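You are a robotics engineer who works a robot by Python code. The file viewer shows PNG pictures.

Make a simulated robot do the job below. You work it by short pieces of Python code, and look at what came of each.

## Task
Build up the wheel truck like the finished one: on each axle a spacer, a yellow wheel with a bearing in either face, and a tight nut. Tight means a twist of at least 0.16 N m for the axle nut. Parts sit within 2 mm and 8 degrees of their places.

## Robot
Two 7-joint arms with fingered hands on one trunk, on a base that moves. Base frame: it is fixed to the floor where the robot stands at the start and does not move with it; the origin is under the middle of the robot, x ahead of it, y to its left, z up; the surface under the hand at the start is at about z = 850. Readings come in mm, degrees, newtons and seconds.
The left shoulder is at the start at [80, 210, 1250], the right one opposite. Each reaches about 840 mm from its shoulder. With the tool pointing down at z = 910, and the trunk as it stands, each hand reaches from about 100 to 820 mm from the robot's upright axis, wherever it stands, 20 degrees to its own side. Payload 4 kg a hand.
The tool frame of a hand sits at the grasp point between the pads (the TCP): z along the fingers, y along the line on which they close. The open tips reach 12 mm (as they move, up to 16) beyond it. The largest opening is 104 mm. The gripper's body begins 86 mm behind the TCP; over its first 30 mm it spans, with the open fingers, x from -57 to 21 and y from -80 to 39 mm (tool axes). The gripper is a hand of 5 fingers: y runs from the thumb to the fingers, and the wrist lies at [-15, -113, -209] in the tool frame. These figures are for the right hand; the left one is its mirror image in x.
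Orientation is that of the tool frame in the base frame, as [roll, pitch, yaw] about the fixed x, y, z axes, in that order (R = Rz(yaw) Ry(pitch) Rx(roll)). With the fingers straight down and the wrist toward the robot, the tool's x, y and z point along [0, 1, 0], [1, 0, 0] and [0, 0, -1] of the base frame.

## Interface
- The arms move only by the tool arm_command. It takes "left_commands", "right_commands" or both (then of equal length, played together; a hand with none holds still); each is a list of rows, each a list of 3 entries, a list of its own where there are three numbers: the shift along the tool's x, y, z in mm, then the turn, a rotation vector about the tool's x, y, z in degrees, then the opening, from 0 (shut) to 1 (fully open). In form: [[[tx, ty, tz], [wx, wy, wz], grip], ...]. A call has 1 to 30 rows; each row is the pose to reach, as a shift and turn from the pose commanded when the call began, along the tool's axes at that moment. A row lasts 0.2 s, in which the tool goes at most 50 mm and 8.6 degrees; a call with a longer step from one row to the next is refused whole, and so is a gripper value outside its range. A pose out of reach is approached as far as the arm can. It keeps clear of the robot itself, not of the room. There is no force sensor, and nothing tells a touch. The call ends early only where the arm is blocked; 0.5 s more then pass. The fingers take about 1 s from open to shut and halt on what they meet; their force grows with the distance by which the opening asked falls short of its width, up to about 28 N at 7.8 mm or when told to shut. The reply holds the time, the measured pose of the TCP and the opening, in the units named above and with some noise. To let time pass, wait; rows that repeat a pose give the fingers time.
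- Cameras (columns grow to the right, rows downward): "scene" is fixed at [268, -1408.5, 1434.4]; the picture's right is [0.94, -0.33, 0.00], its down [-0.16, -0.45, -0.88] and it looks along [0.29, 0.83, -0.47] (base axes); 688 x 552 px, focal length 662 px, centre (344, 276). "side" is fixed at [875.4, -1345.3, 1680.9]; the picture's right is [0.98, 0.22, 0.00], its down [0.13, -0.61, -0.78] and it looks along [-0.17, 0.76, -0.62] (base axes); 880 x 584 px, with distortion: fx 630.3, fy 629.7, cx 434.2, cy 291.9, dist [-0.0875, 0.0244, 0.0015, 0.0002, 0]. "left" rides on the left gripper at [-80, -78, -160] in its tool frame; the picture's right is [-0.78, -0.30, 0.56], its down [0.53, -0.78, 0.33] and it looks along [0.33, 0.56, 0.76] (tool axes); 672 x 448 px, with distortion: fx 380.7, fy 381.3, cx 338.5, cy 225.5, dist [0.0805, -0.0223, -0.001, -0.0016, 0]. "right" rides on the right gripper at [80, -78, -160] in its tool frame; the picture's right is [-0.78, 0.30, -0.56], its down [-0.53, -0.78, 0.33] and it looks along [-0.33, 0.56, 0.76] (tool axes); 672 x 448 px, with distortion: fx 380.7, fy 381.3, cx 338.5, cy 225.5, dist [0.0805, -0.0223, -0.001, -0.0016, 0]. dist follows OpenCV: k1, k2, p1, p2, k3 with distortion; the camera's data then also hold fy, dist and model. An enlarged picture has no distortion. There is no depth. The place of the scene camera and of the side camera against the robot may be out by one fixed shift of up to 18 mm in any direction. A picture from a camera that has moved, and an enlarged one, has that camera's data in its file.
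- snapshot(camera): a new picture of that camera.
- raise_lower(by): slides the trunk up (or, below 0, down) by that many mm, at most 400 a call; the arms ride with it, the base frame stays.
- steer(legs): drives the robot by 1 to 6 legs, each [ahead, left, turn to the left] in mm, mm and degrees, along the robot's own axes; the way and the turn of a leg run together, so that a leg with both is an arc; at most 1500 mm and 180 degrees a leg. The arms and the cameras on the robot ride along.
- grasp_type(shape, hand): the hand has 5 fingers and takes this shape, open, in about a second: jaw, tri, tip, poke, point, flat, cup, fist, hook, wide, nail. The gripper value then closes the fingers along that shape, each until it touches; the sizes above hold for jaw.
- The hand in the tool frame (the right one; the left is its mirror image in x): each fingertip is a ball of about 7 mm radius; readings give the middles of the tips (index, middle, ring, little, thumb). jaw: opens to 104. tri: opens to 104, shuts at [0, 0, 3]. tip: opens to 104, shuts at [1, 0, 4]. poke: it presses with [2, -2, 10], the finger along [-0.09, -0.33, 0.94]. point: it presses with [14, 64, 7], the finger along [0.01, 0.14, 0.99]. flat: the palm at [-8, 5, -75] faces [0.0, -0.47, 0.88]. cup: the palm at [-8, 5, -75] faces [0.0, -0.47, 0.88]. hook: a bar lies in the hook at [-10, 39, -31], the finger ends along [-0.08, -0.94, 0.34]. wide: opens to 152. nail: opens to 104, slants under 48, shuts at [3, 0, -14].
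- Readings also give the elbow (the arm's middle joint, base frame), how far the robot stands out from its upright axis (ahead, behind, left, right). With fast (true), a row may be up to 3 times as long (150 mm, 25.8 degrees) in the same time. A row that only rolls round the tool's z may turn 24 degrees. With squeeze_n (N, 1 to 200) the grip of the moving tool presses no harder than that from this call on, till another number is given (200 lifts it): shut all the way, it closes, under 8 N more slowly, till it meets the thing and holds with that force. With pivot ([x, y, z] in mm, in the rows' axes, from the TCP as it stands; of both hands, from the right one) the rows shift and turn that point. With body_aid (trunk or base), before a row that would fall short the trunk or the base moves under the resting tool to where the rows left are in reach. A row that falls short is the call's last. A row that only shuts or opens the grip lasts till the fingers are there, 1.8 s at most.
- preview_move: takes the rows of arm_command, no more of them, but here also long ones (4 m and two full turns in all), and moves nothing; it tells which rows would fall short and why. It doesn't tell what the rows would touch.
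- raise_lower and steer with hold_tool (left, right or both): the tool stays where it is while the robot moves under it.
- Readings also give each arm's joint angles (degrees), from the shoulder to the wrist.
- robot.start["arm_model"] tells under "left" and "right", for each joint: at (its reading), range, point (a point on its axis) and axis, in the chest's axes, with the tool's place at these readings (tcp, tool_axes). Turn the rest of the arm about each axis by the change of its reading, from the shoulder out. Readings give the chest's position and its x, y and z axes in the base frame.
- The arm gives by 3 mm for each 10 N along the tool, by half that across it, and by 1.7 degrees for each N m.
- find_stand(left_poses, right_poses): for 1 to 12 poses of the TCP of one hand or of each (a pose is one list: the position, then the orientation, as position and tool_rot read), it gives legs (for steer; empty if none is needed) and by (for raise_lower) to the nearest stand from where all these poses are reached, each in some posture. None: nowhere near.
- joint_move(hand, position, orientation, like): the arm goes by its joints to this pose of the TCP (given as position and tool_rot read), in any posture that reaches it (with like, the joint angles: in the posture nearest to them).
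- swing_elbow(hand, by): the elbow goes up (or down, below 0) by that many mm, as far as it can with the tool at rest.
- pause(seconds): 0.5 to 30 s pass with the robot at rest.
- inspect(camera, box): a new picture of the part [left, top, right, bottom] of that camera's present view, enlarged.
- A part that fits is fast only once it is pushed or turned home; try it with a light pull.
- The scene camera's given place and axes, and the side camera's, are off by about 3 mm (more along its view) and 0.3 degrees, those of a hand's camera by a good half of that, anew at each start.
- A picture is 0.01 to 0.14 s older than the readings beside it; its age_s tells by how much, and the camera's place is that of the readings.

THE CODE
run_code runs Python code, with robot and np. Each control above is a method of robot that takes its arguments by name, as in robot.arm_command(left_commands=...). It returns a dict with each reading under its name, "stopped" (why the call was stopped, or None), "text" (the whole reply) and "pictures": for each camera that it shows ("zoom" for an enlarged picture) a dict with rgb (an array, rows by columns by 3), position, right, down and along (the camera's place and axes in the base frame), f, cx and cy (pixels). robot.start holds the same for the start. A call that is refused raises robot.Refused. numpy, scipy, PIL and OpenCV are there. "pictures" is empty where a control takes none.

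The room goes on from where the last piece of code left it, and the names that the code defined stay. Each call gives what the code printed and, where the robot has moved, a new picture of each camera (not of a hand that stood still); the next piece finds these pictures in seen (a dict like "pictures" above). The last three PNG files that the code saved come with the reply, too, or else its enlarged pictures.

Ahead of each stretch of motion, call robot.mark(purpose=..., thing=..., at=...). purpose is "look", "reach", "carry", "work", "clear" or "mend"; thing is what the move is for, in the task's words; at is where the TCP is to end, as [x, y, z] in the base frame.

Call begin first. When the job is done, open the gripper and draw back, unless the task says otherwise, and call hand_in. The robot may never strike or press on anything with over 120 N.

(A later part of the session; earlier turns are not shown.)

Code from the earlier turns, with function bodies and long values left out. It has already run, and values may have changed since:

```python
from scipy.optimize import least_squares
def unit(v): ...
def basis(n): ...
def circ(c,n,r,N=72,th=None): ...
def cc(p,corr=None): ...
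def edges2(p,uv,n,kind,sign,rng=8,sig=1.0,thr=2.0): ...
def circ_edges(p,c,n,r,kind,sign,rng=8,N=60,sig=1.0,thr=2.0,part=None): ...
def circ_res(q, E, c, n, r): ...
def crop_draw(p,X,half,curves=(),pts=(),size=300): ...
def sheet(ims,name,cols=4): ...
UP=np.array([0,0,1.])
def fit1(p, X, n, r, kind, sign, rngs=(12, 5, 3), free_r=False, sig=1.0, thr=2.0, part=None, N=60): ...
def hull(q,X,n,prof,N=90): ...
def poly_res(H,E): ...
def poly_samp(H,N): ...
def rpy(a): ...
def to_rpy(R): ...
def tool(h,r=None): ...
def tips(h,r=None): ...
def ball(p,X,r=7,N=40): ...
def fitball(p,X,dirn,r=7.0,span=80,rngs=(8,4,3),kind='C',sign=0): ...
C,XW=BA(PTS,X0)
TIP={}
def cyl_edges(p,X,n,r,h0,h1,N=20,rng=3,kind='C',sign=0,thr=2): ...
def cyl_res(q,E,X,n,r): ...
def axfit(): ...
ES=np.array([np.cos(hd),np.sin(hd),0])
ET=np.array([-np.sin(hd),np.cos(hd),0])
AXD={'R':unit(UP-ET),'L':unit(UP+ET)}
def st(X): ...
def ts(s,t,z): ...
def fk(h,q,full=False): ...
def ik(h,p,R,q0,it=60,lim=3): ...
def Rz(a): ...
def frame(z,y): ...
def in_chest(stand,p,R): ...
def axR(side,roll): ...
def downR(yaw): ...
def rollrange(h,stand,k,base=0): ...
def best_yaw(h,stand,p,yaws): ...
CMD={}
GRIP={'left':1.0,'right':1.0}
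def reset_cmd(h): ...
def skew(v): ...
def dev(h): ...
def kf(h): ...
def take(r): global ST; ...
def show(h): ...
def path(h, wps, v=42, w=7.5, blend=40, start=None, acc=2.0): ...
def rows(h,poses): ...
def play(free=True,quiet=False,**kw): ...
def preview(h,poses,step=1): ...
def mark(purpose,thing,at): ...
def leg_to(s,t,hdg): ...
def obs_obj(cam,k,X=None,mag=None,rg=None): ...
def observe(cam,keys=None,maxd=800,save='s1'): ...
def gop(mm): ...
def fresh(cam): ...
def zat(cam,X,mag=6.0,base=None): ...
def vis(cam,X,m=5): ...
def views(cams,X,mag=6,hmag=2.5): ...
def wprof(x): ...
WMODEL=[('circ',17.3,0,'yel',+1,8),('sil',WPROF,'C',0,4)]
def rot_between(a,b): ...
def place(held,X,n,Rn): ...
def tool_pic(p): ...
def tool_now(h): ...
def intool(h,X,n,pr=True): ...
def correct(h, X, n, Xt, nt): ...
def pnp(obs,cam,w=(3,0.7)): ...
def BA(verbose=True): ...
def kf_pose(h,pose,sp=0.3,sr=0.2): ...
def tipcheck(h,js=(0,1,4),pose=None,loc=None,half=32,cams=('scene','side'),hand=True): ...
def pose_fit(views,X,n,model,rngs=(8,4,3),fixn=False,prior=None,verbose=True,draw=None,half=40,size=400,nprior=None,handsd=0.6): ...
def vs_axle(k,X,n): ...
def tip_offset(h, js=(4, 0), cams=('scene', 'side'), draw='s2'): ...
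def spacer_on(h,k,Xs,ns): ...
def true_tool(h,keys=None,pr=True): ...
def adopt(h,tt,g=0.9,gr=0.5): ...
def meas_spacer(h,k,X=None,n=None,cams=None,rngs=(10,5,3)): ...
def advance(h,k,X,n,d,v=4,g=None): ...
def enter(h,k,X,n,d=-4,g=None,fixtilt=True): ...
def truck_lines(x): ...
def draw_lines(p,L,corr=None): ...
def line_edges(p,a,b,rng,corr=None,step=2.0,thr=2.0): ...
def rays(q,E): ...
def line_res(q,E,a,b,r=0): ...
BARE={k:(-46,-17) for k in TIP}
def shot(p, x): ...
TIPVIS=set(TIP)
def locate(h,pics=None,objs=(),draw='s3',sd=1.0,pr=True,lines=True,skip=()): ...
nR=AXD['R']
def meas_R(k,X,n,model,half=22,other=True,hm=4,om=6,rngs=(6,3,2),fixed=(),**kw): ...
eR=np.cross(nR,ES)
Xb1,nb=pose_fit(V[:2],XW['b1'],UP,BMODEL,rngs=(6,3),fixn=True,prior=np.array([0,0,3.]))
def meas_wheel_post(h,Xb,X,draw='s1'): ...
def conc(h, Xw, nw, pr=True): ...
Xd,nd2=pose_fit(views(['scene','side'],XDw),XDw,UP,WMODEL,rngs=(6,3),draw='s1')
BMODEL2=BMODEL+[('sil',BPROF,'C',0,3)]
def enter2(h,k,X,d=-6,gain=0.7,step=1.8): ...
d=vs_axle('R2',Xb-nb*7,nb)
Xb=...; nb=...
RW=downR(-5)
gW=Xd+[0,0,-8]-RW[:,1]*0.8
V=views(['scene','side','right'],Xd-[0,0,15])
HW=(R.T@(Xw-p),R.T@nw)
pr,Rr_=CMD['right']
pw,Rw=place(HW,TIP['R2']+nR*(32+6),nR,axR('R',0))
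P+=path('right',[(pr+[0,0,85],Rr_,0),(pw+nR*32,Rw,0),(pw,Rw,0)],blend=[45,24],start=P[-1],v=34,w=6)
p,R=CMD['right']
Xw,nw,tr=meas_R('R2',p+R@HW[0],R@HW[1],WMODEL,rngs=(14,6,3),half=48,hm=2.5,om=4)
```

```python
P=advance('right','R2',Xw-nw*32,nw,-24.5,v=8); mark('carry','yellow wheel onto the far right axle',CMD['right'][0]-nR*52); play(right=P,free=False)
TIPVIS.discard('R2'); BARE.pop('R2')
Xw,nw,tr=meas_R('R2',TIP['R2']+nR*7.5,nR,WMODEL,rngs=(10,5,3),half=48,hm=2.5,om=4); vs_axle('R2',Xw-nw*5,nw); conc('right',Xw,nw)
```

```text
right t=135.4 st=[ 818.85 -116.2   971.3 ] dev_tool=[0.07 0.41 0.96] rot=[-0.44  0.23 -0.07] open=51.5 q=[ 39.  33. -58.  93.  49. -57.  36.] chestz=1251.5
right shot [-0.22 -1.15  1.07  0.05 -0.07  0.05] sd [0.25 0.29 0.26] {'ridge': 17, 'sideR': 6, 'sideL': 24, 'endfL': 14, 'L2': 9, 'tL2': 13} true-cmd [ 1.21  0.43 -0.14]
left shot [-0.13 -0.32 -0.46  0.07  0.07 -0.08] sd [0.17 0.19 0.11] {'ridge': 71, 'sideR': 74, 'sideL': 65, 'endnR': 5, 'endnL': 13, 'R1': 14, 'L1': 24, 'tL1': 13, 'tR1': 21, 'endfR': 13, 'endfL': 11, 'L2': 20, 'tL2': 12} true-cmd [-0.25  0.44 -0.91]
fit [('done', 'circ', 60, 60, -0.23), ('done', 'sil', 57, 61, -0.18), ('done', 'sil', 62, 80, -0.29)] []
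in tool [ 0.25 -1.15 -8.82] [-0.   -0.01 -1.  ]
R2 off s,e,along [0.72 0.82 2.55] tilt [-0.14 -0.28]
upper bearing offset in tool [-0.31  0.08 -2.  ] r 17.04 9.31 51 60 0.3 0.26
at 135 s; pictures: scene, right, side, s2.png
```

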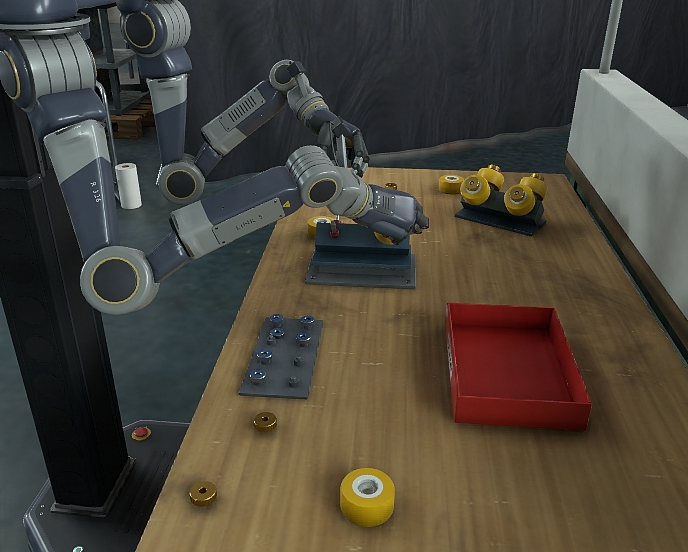

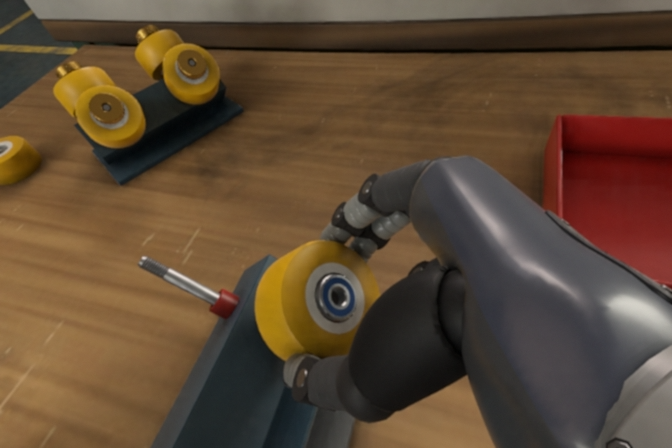

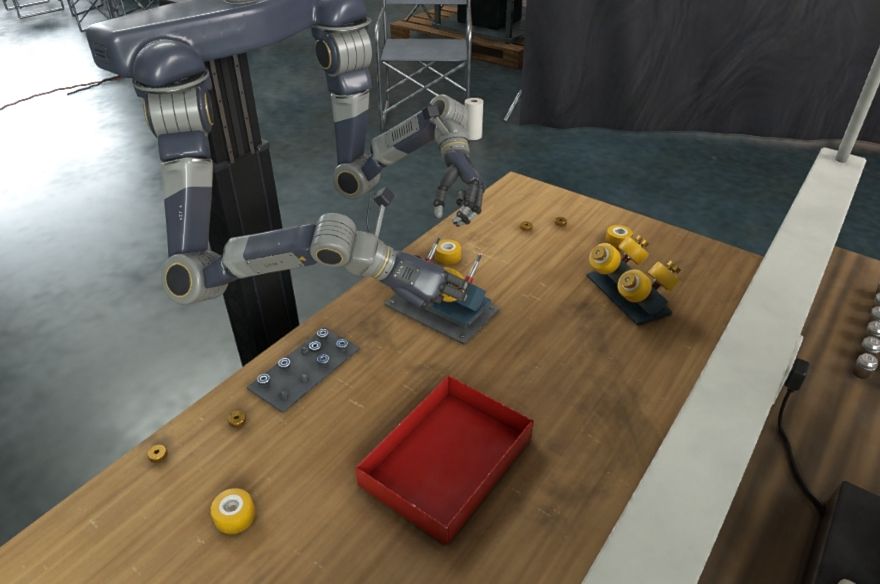

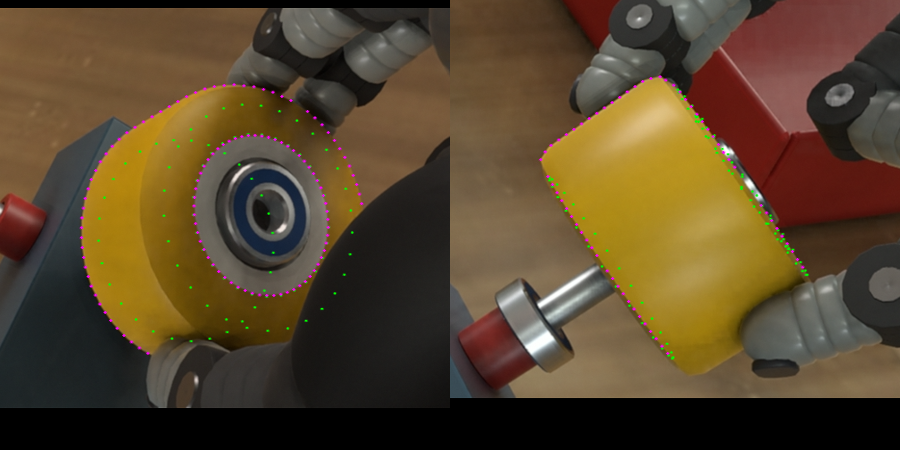

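```python
import re,types as _t
def pose_fit(views,X,n,model,rngs=(8,4,3),fixn=False,prior=None,verbose=True,draw=None,half=40,size=400,nprior=None,handsd=1.2,gw=1.0):
    X=np.array(X,float); n=unit(n); X00=X.copy(); n00=n.copy(); off=np.zeros((len(views),3)); hv=[i for i,p in enumerate(views) if p['cam'] in GRIP]
    for rg in rngs:
        data=[]
        for vi,p in enumerate(views):
            q=cc(p); Xo=X+off[vi]; s=q['f']/((X-q['position'])@q['along']); r_=max(2.5,rg*s/3.3)
            for m in model:
                if m[0]=='circ':
                    if (q['position']-X)@n<0.12*np.linalg.norm(q['position']-X): continue
                    E=circ_edges(p,Xo+n*m[2],n,m[1],m[3],m[4],r_,60,1.0,m[5] if len(m)>5 else 6)
                elif m[0]=='under':
                    if (q['position']-X)@n>-0.12*np.linalg.norm(q['position']-X): continue
                    E=circ_edges(p,Xo+n*m[2],n,m[1],m[3],m[4],r_,60,1.0,m[5] if len(m)>5 else 6)
                else:
                    uv,nn=poly_samp(hull(q,Xo,n,m[1]),100); E,_=edges2(p,uv,nn,m[2],m[3],r_,1.0,m[4] if len(m)>4 else 4)
                if len(E)>5: data.append((p,q,m,E,s,vi))
        a,b=basis(n); nd=len(data); c=0.15 if rg<4 else (0.3 if rg<7 else 0.7)
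        def parts(x):
            Xn=X+x[:3]; nn=unit(n+a*x[3]/50+b*x[4]/50) if not fixn else n; o=off.copy()
            for j,vi in enumerate(hv): o[vi]=off[vi]+x[5+nd+3*j:8+nd+3*j]
            return Xn,nn,o,[((circ_res(q,E,Xn+o[vi]+nn*m[2],nn,m[1]) if m[0]!='sil' else poly_res(hull(q,Xn+o[vi],nn,m[1],60),E))/s-x[5+i]) for i,(p,q,m,E,s,vi) in enumerate(data)]
        def f(x):
            Xn,nn,o,rs=parts(x); r=np.concatenate(rs); r=[np.sign(r)*c*np.sqrt(np.log1p((r/c)**2)),(x[5:5+nd]+0.07)*gw,x[3:5]*1e-3,o[hv].ravel()*0.15/handsd]
            if prior is not None: r.append([np.dot(prior,Xn-X00)])
            if nprior is not None: r.append((nn-n00)*50*nprior)
            return np.concatenate(r)
        sol=least_squares(f,np.zeros(5+nd+3*len(hv)),max_nfev=30)
        X,n,off,rs=parts(sol.x)
    if verbose: print('fit',[(p.get('hand',p['cam']),m[0],int((np.abs(r)<0.25).sum()),len(r),round(float(sol.x[5+i]),2)) for i,((p,q,m,E,s,vi),r) in enumerate(zip(data,rs))],off[hv])
    if draw:
        ims=[]
        for vi,p in enumerate(views):
            q=cc(p); s=q['f']/((X-q['position'])@q['along']); cur=[]; Xo=X+off[vi]
            for m in model: cur+=[circ(Xo+n*m[2],n,m[1],30)] if m[0]!='sil' else [circ(Xo+n*h,n,r,30) for r,h in (m[1][0],m[1][-1])]
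            hm=np.mean([h for m in model if m[0]=='sil' for r,h in m[1]] or [0])
            ims.append(crop_draw(p,X+n*hm,half*s,cur,[d[3][np.abs(r)<0.25] for d,r in zip(data,rs) if d[0] is p],size))
        sheet(ims,draw,len(ims))
    return X,n
xr,tr=locate('right',draw='s1'); xl,tl=locate('left',draw=None)
V=[shot(zat('right',Xw-nw*16,2.3),xr),shot(zat('left',Xw-nw*16,4),xl)]+views(['side'],Xw)
for vv in(V[:2],V,V[:1]):
    X2,n2=pose_fit(vv,Xw,nw,WMODEL,rngs=(8,5,3),gw=8,draw='s2' if len(vv)==3 else None,half=45,size=500); vs_axle('R2',X2-n2*5,n2); print('in tool',tr[1].T@(X2-tr[0]))
```

```text
right shot [-0.18 -1.16  0.97  0.05 -0.07  0.05] sd [0.25 0.29 0.28] {'ridge': 18, 'sideR': 3, 'sideL': 22, 'endfL': 14, 'L2': 9, 'tL2': 13} true-cmd [ 1.18  0.37 -0.06]
left shot [-0.14 -0.33 -0.46  0.07  0.07 -0.09] sd [0.17 0.19 0.11] {'ridge': 71, 'sideR': 74, 'sideL': 65, 'endnR': 7, 'endnL': 13, 'R1': 14, 'L1': 24, 'tL1': 14, 'tR1': 21, 'endfR': 13, 'endfL': 11, 'L2': 20, 'tL2': 11} true-cmd [-0.25  0.45 -0.91]
fit [('right', 'circ', 60, 60, -0.1), ('right', 'sil', 63, 66, -0.09), ('left', 'sil', 53, 88, -0.1)] []
R2 off s,e,along [0.75 0.69 2.54] tilt [ 0.25 -0.5 ]
in tool [ 0.09 -1.06 -8.71]
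fit [('right', 'circ', 60, 60, -0.11), ('right', 'sil', 64, 66, -0.07), ('left', 'sil', 44, 88, -0.1), ('side', 'sil', 41, 52, -0.07)] []
R2 off s,e,along [0.8  0.61 2.4 ] tilt [ 0.15 -0.23]
in tool [ 0.04 -1.02 -8.57]
fit [('right', 'circ', 60, 60, -0.09), ('right', 'sil', 63, 66, -0.06)] []
R2 off s,e,along [1.02 0.48 1.95] tilt [ 0.01 -0.38]
in tool [-0.11 -0.81 -8.12]
at 135 s; pictures: s1.png, s2.png
```

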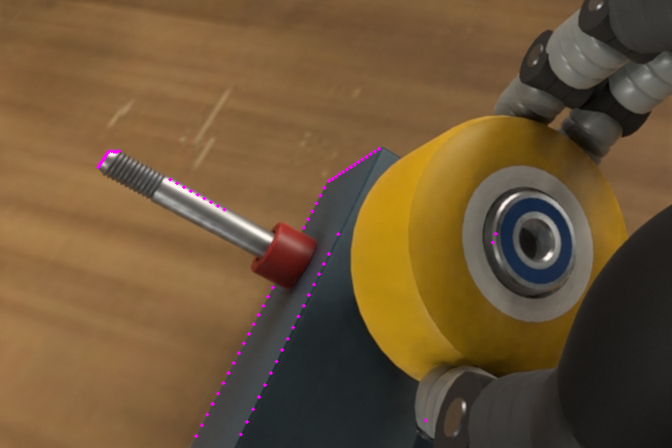

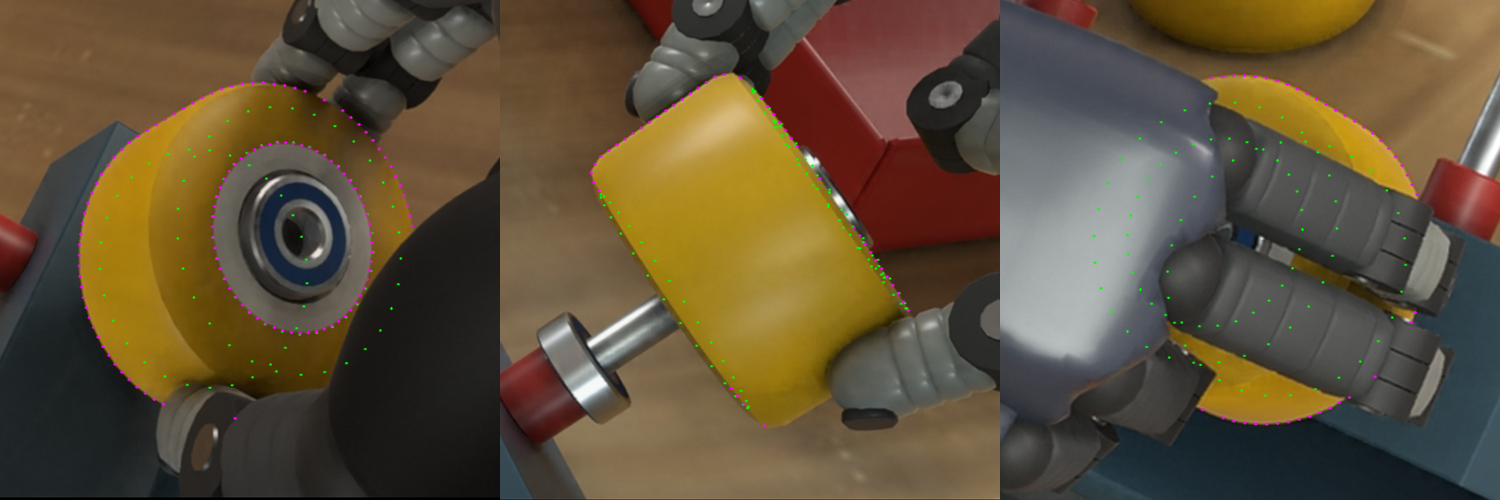

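```python
Xq=TIP['R2']+ES*0.8+eR*0.45+nR*2.3
P=enter2('right','R2',Xq,d=-4,gain=0.9,step=1.3); play(right=P,free=False)
def meas_wheel_R(k,u,other=True,draw='s2',fixed=('side',)):
    X=TIP[k]+nR*u; xr,tr=locate('right',draw=None,skip=[k],pr=False); V=[shot(zat('right',X-nR*12,2.3),xr)]
    if other: xl,tl=locate('left',draw=None,pr=False); V.append(shot(zat('left',X-nR*16,4),xl))
    V+=views(fixed,X); Xw,nw=pose_fit(V,X,nR,WMODEL,rngs=(10,5,3),gw=8,draw=draw,half=45,size=450)
    print('face',end=' '); vs_axle(k,Xw,nw); print('inner face',end=' '); vs_axle(k,Xw-nw*32,nw); print('in tool',tr[1].T@(Xw-tr[0]),'true-cmd',st(tr[0]-CMD['right'][0])); conc('right',Xw,nw); return Xw,nw,tr
Xw,nw,tr=meas_wheel_R('R2',1.0)
```

```text
right t=136.9 st=[ 818.37 -113.68  968.5 ] dev_tool=[ 0.28  0.64 -1.58] rot=[-0.57  0.03 -0.14] open=51.5 q=[ 39.  33. -58.  93.  48. -57.  37.] chestz=1251.5
fit [('right', 'circ', 57, 60, -0.1), ('right', 'sil', 62, 67, -0.07), ('left', 'sil', 52, 88, -0.06), ('side', 'sil', 38, 49, -0.08)] []
face R2 off s,e,along [-0.69  0.56  2.31] tilt [ 0.09 -0.22]
inner face R2 off s,e,along [ -0.74   0.68 -29.69] tilt [ 0.09 -0.22]
in tool [ 0.01 -1.01 -8.62] true-cmd [ 0.4  -0.17  1.03]
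upper bearing offset in tool [-0.86 -0.02 -1.99] r 17.13 9.5 50 37 0.4 1.74
at 137 s; pictures: scene, right, side, s2.png
```

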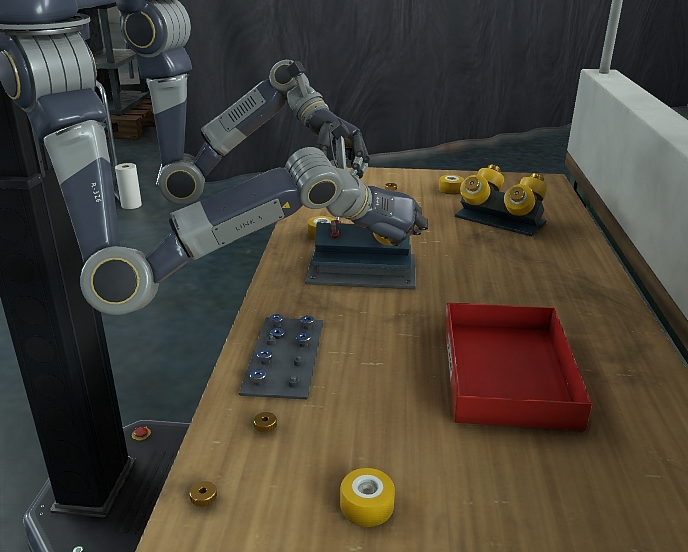

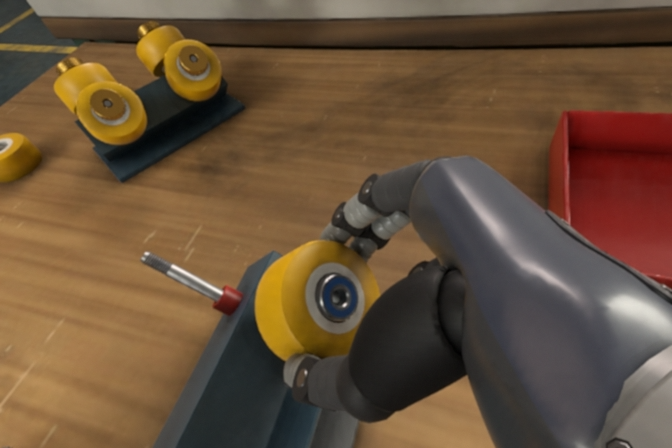

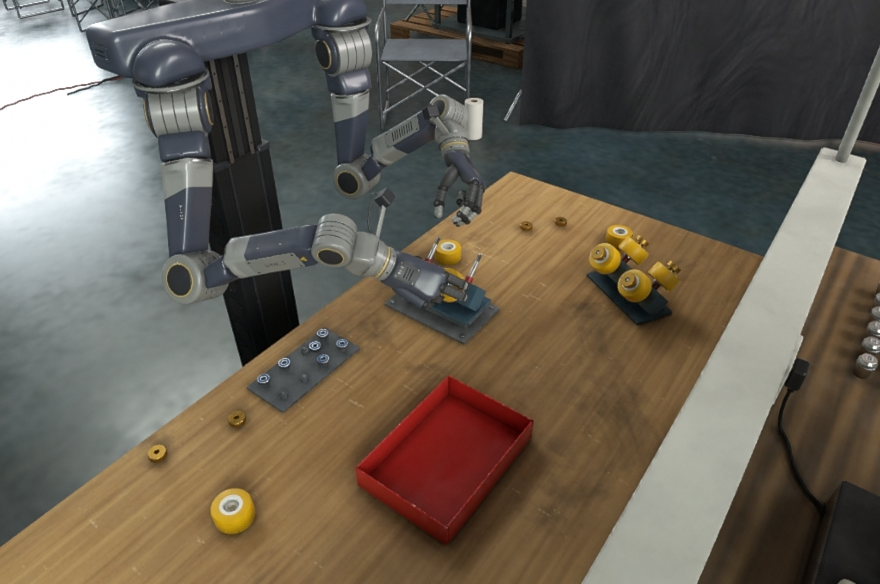

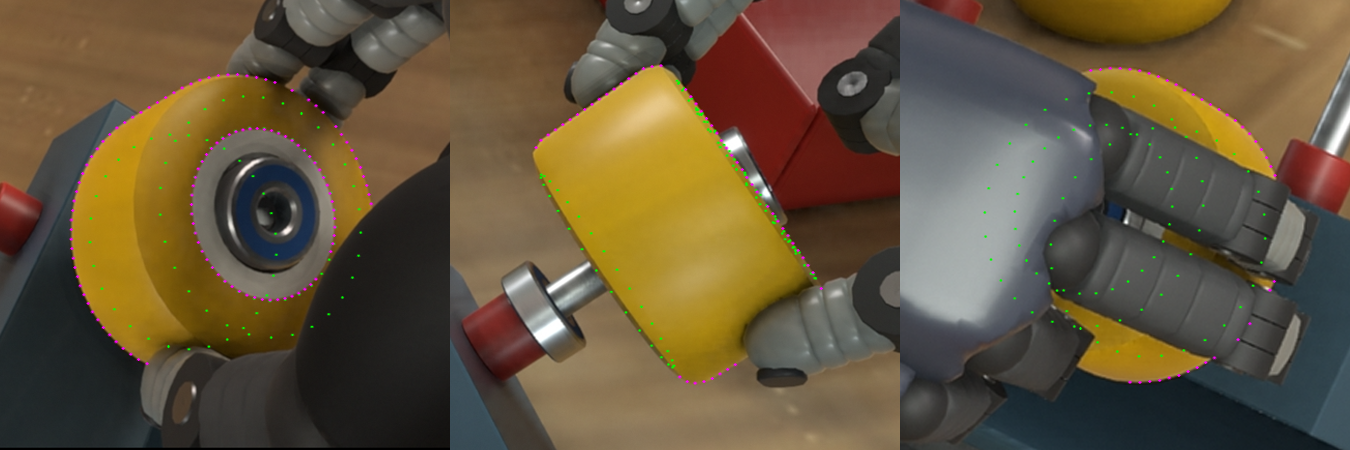

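```python
def meas_outer(h,k,Xw,nw,draw='s1'):
    p=zat(h,Xw,5); q=cc(p); F=fit1(p,Xw,nw,17.15,'yel',+1,(25,8,4),True); X0=F['X']; p['cam_']=h
    z=shot(p,np.zeros(6)); Xb,nb=pose_fit([z],X0+nw*2.5,nw,[('circ',9.45,0,'blue',-1,3),('circ',5.95,0,'blue',+1,3)],rngs=(7,4,2),gw=10,draw=draw,half=22,size=450,verbose=False)
    a=AXD[k[0]]; e=np.cross(a,ES); d=Xb-X0; print('outer bearing vs wheel s,e,along',np.array([d@ES,d@e,d@nw]),'tilt',np.degrees([(nb-nw)@ES,(nb-nw)@e])); return d@nw,np.degrees(np.arccos(min(1,nb@nw)))
meas_outer('right','R2',Xw,nw)
def nudge(h,k,ds,de,da=0,rows_=1):
    a=AXD[k[0]]; e=np.cross(a,ES); p,R=CMD[h]; d=ES*ds+e*de+a*da
    return play(**{h:[(p+d*u,R,GRIP[h]) for u in np.arange(1,rows_+1)/rows_]},free=False)
mark('mend','centre the wheel on the axle',CMD['right'][0]); nudge('right','R2',0.6,-0.25)
Xw,nw,tr=meas_wheel_R('R2',2.3); meas_outer('right','R2',Xw,nw)
```

```text
outer bearing vs wheel s,e,along [-0.8  -0.11  3.93] tilt [-6.46 -0.9 ]
right t=137.1 st=[ 818.33 -113.59  968.4 ] dev_tool=[ 0.52 -0.01 -1.44] rot=[-0.54  0.03 -0.07] open=51.5 q=[ 39.  33. -58.  93.  48. -57.  37.] chestz=1251.5
fit [('right', 'circ', 59, 60, -0.1), ('right', 'sil', 62, 66, -0.08), ('left', 'sil', 54, 88, -0.06), ('side', 'sil', 27, 53, -0.09)] []
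face R2 off s,e,along [-0.96  0.63  1.69] tilt [-0.   -0.42]
inner face R2 off s,e,along [ -0.96   0.86 -30.3 ] tilt [-0.   -0.42]
in tool [-0.02 -0.98 -8.59] true-cmd [-0.5   0.48  0.86]
upper bearing offset in tool [-5.17 -0.26 -1.95] r 16.23 10.0 9 44 0.93 1.43
outer bearing vs wheel s,e,along [-1.03  0.03  4.8 ] tilt [-6.95 -1.51]
at 137 s; pictures: scene, side, s2.png, s1.png
```

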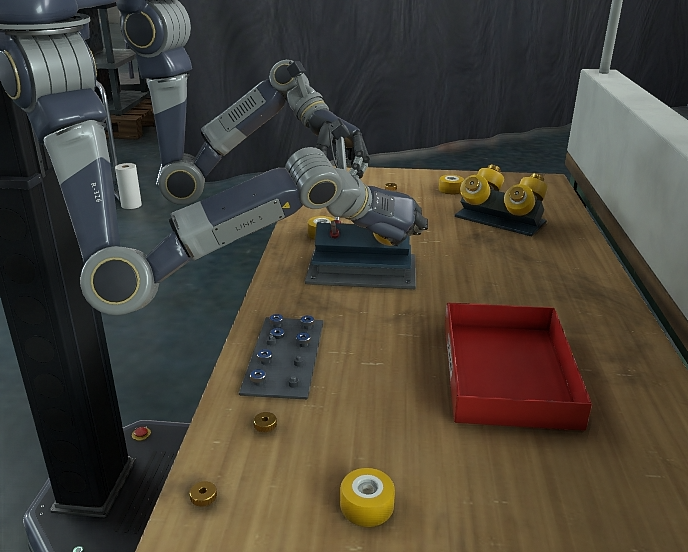

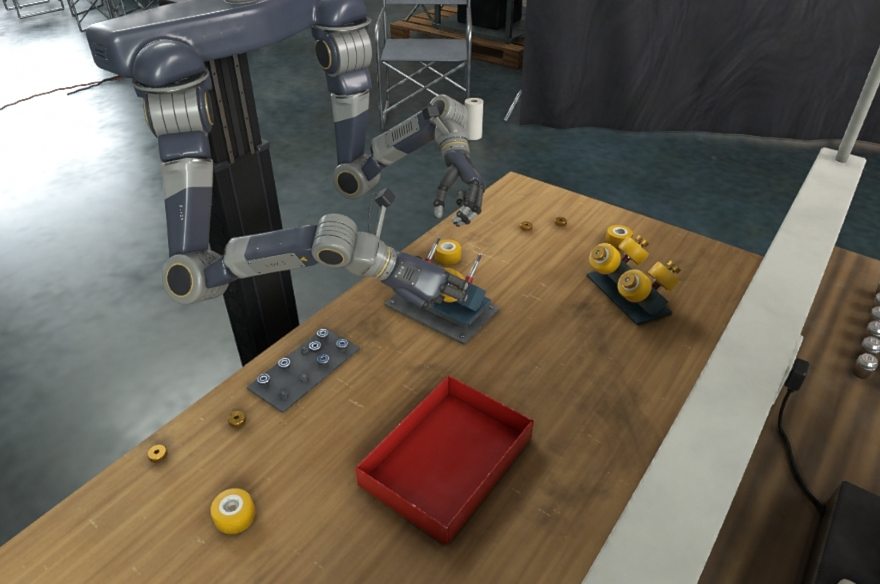

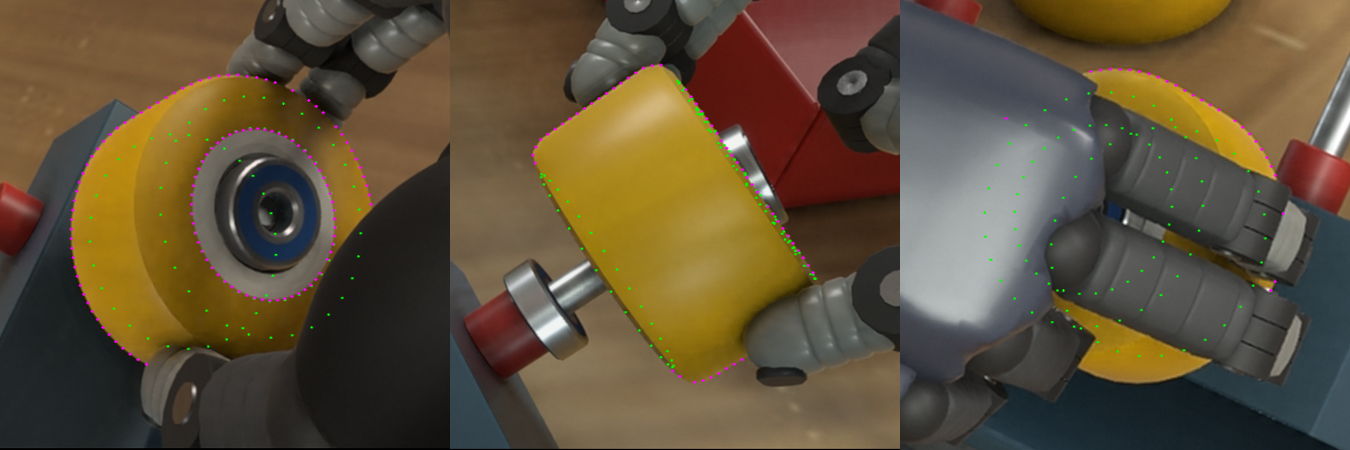

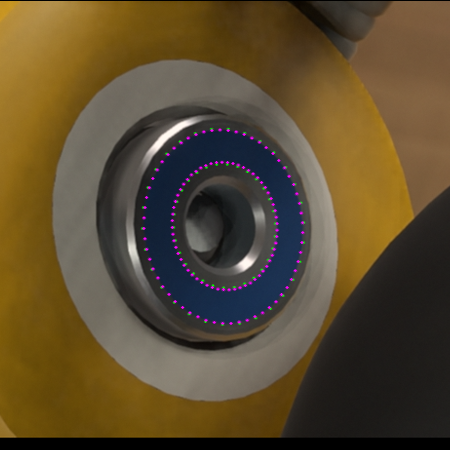

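```python
take(robot.pause(seconds=0.6)); show('right')
Xw,nw,tr=meas_wheel_R('R2',1.7); meas_outer('right','R2',Xw,nw)
```

```text
right t=137.7 st=[ 818.37 -113.68  968.5 ] dev_tool=[ 0.53  0.03 -1.57] rot=[-0.51  0.13  0.  ] open=51.5 q=[ 39.  33. -58.  93.  48. -57.  37.] chestz=1251.5
fit [('right', 'circ', 60, 60, -0.1), ('right', 'sil', 62, 66, -0.07), ('left', 'sil', 55, 88, -0.06), ('side', 'sil', 38, 52, -0.07)] []
face R2 off s,e,along [-0.7   0.55  1.86] tilt [-0.03 -0.26]
inner face R2 off s,e,along [ -0.68   0.69 -30.14] tilt [-0.03 -0.26]
in tool [-0.01 -0.98 -8.53] true-cmd [-0.24  0.27  0.97]
upper bearing offset in tool [-0.74  0.2  -2.  ] r 17.16 9.81 52 32 0.39 0.89
outer bearing vs wheel s,e,along [-1.14  0.12  4.75] tilt [-7.48 -0.97]
at 138 s; pictures: scene, side, s2.png, s1.png
```

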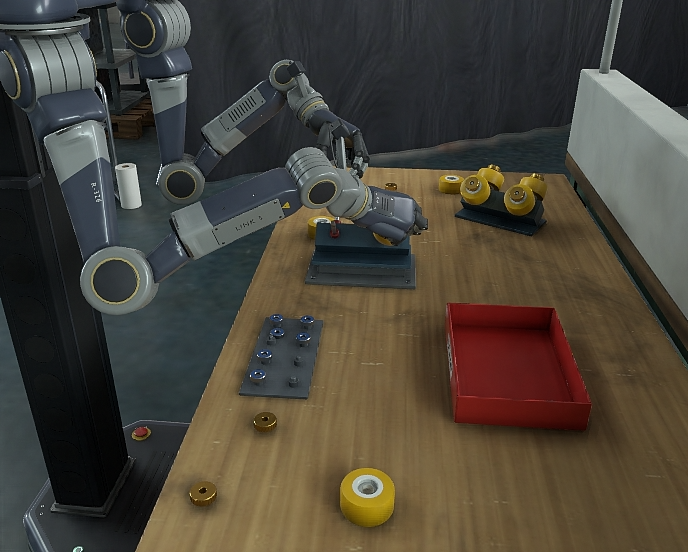

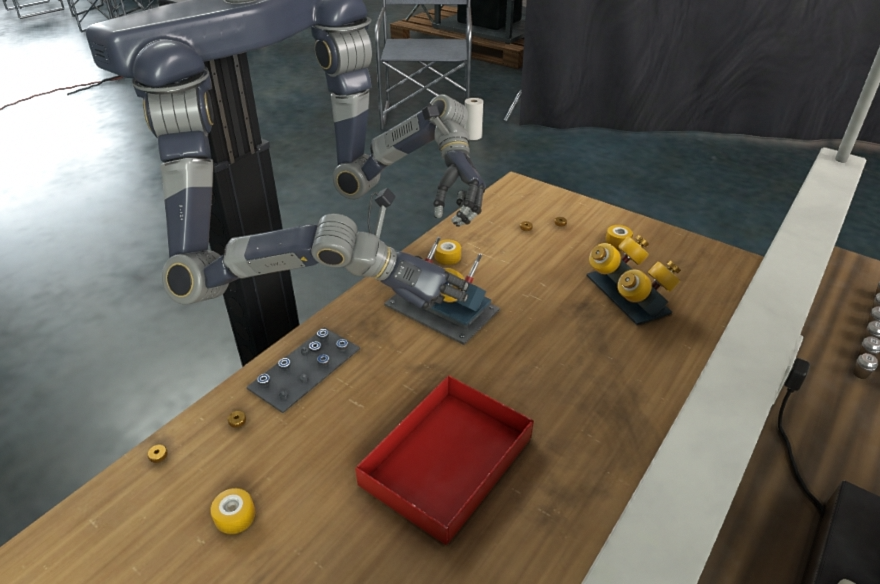

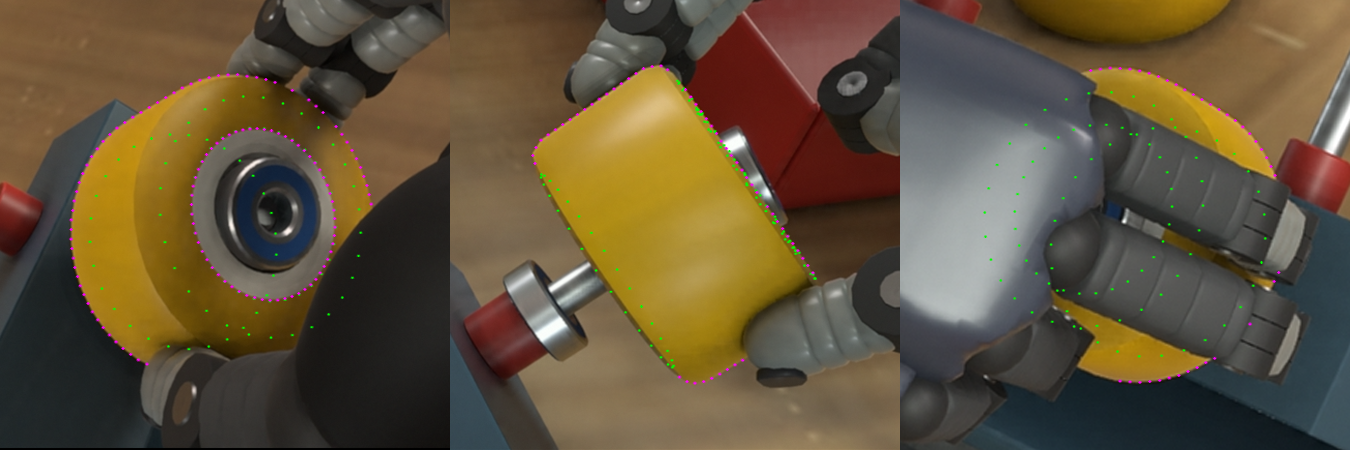

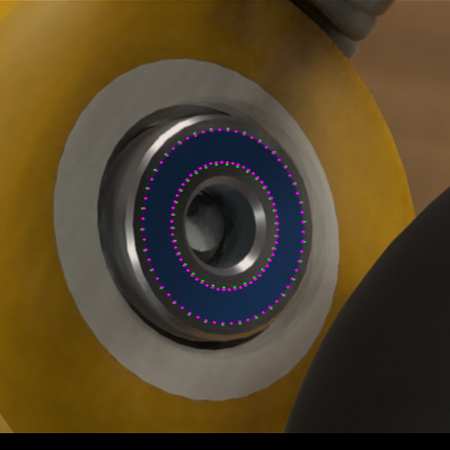

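```python
def nudge(h,k,ds,de,da=0,rows_=1,hold=3):
    a=AXD[k[0]]; e=np.cross(a,ES); p,R=CMD[h]; d=ES*ds+e*de+a*da
    return play(**{h:[(p+d*u,R,GRIP[h]) for u in np.arange(1,rows_+1)/rows_]+[(p+d,R,GRIP[h])]*hold},free=False)
nudge('right','R2',1.0,-0.5,0.3)
Xw,nw,tr=meas_wheel_R('R2',2.0); meas_outer('right','R2',Xw,nw)
```

```text
right t=138.6 st=[ 819.68 -114.4   965.6 ] dev_tool=[-1.53  0.36  0.26] rot=[-0.51  0.13  0.  ] open=51.5 q=[ 39.  33. -58.  92.  49. -56.  36.] chestz=1251.5
fit [('right', 'circ', 60, 60, -0.09), ('right', 'sil', 62, 66, -0.06), ('left', 'sil', 49, 88, -0.06), ('side', 'sil', 28, 50, -0.08)] []
face R2 off s,e,along [ 0.2 -0.6  1.8] tilt [-0.09 -0.08]
inner face R2 off s,e,along [  0.25  -0.56 -30.2 ] tilt [-0.09 -0.08]
in tool [ 0.   -0.89 -8.32] true-cmd [-0.42 -0.1   0.39]
upper bearing offset in tool [ 0.4  -0.28 -2.  ] r 17.14 9.39 53 60 0.43 0.29
outer bearing vs wheel s,e,along [-0.53  0.67  2.52] tilt [-0.12  0.71]
at 139 s; pictures: scene, side, s2.png, s1.png
```

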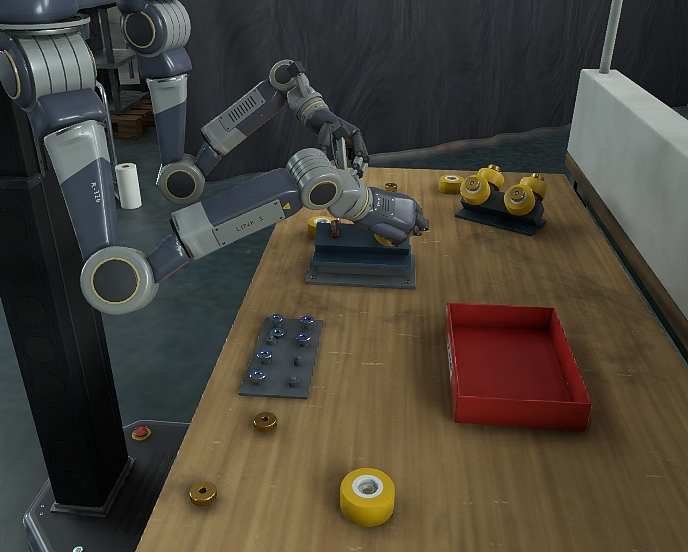

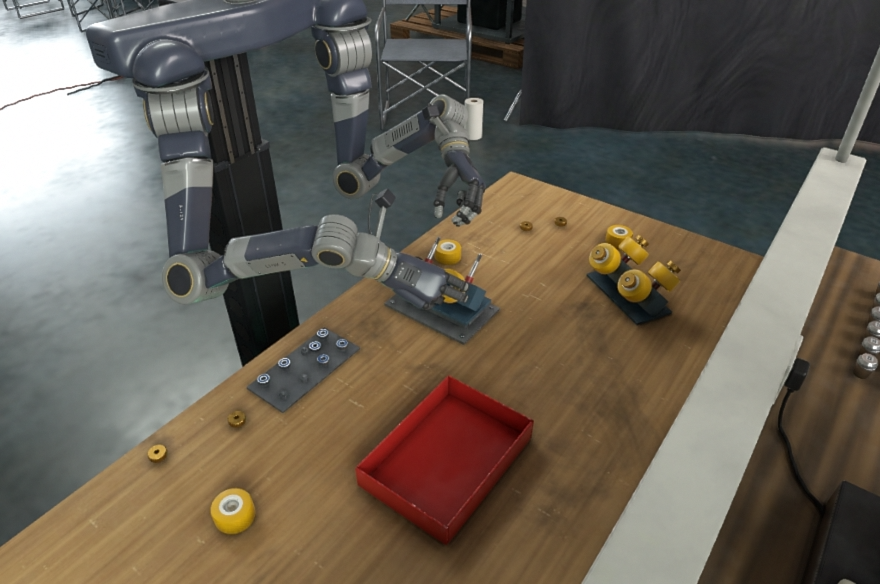

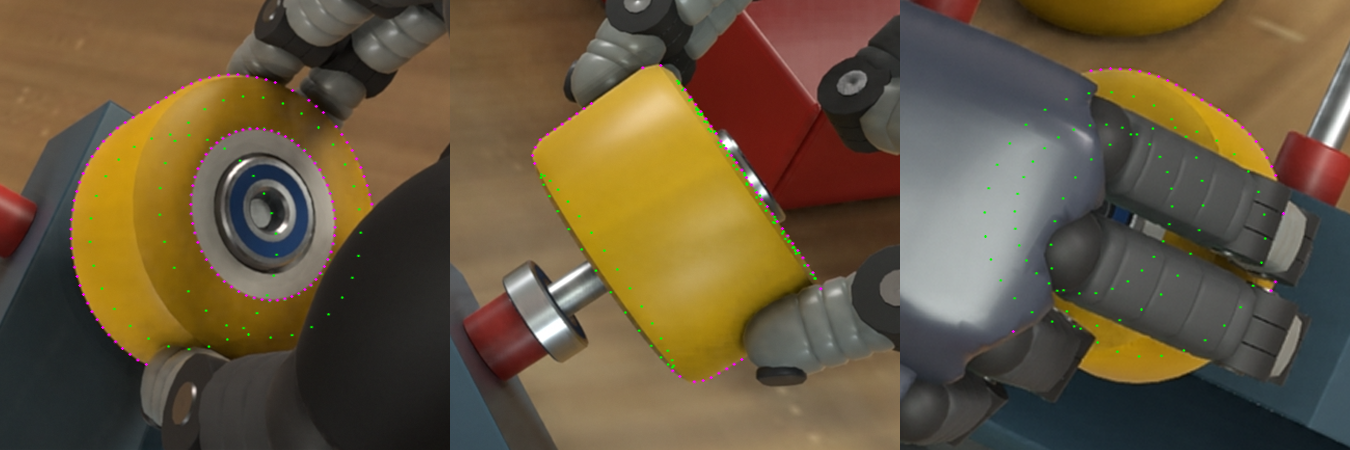

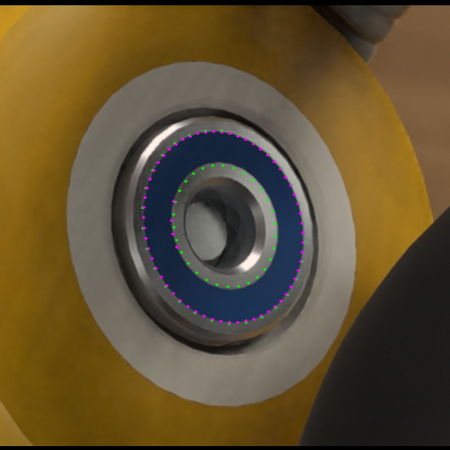

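```python
mark('carry','yellow wheel onto the far right axle',CMD['right'][0]-nR*16.5); nudge('right','R2',0.0,0.3,-9.6,rows_=5,hold=1)
Xw,nw,tr=meas_wheel_R('R2',-7.8); meas_outer('right','R2',Xw,nw)
```

```text
right t=139.9 st=[ 819.66 -106.3   961.1 ] dev_tool=[ 0.71  0.33 -0.42] rot=[-0.54  0.13 -0.07] open=51.2 q=[ 38.  32. -58.  92.  48. -55.  37.] chestz=1251.5
fit [('right', 'circ', 60, 60, -0.1), ('right', 'sil', 62, 65, -0.05), ('left', 'sil', 47, 84, -0.05), ('side', 'sil', 37, 51, -0.07)] []
face R2 off s,e,along [ 0.77 -0.15 -7.82] tilt [-0.21 -0.12]
inner face R2 off s,e,along [  0.89  -0.08 -39.82] tilt [-0.21 -0.12]
in tool [-0.11 -0.93 -8.07] true-cmd [ 0.18 -0.07  0.75]
upper bearing offset in tool [ 0.   -0.49 -1.99] r 17.13 9.37 55 60 0.33 0.24
outer bearing vs wheel s,e,along [-0.79  0.36  2.66] tilt [0.24 0.36]
at 140 s; pictures: scene, right, side, s2.png, s1.png
```

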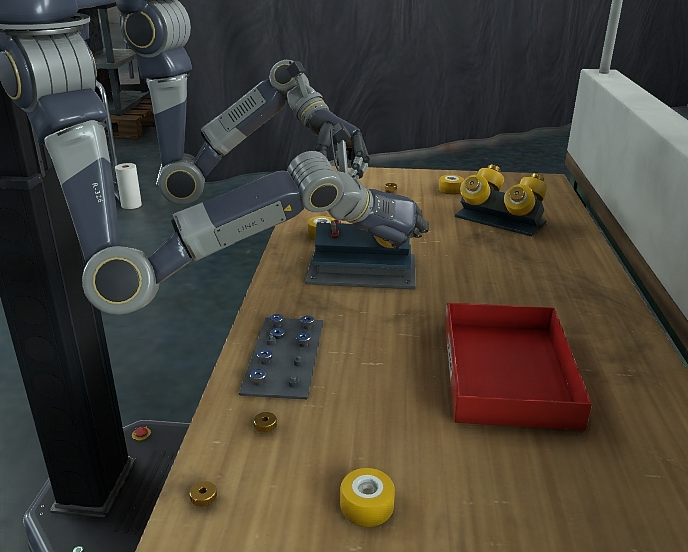

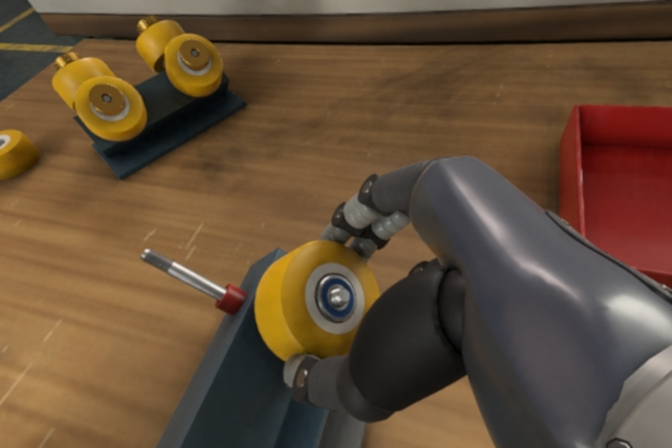

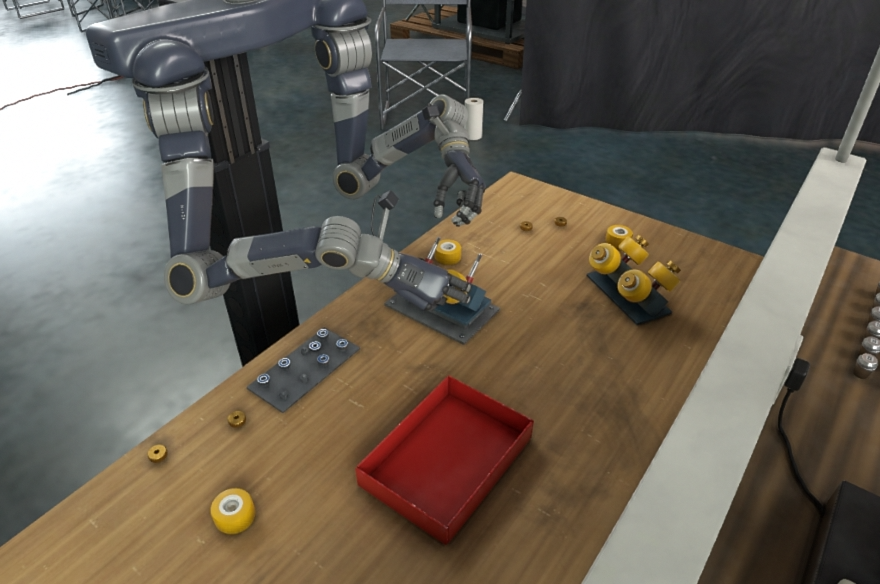

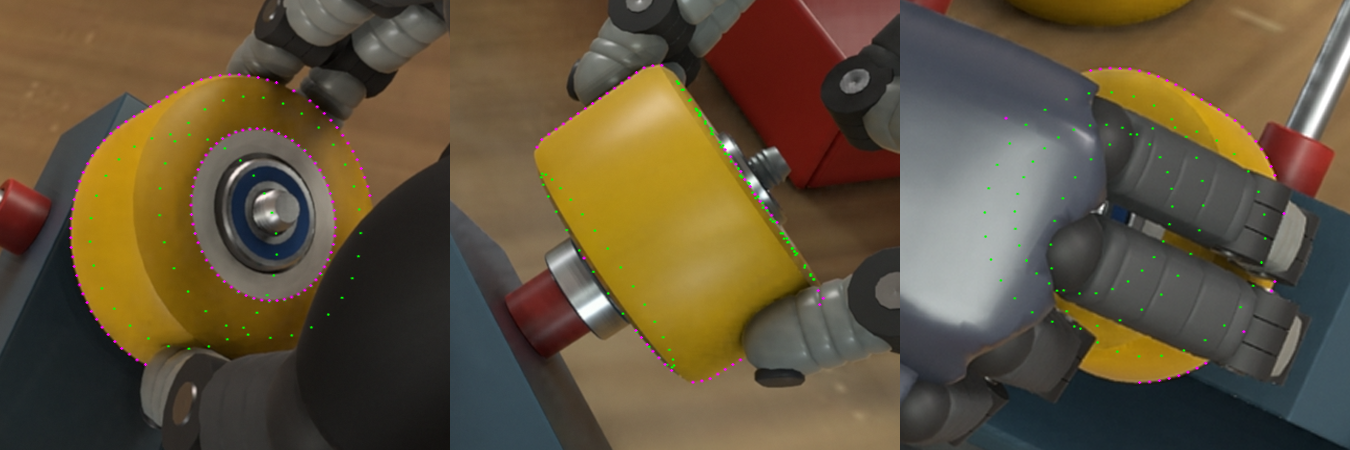

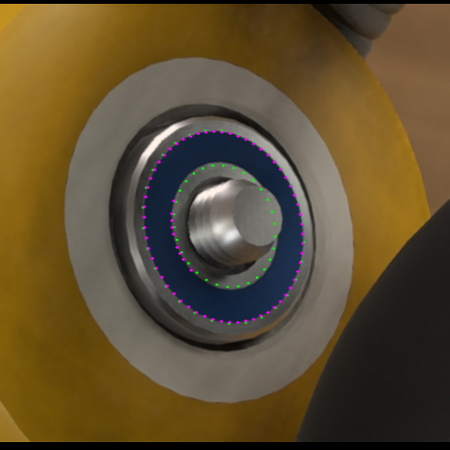

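```python
mark('work','push the wheel home on the inner bearing',CMD['right'][0]-nR*11)
p,R=CMD['right']; p1=p-ES*0.8-eR*0.2-nR*1.0
play(right=[(p1,R,0)]+[(p1-nR*10*u,R,0) for u in np.arange(1,6)/5],free=False)
Xw,nw,tr=meas_wheel_R('R2',-14.5); meas_outer('right','R2',Xw,nw)
```

```text
right t=141.4 st=[ 818.39 -102.26  955.9 ] dev_tool=[ 0.09 -0.16 -4.89] rot=[-0.54  0.13 -0.07] open=51.6 q=[ 38.  32. -60.  91.  47. -54.  37.] chestz=1251.8
fit [('right', 'circ', 58, 60, -0.11), ('right', 'sil', 63, 66, -0.08), ('left', 'sil', 44, 83, -0.06), ('side', 'sil', 33, 50, -0.08)] []
face R2 off s,e,along [ -0.75  -0.41 -14.87] tilt [-0.79 -0.25]
inner face R2 off s,e,along [ -0.31  -0.27 -46.87] tilt [-0.79 -0.25]
in tool [ 0.57 -1.43 -9.25] true-cmd [-0.02 -2.55  2.19]
upper bearing offset in tool [ 0.24  0.37 -2.01] r 17.02 9.31 55 49 0.36 0.38
outer bearing vs wheel s,e,along [0.57 0.05 1.59] tilt [0.2  0.78]
at 141 s; pictures: scene, right, side, s2.png, s1.png
```

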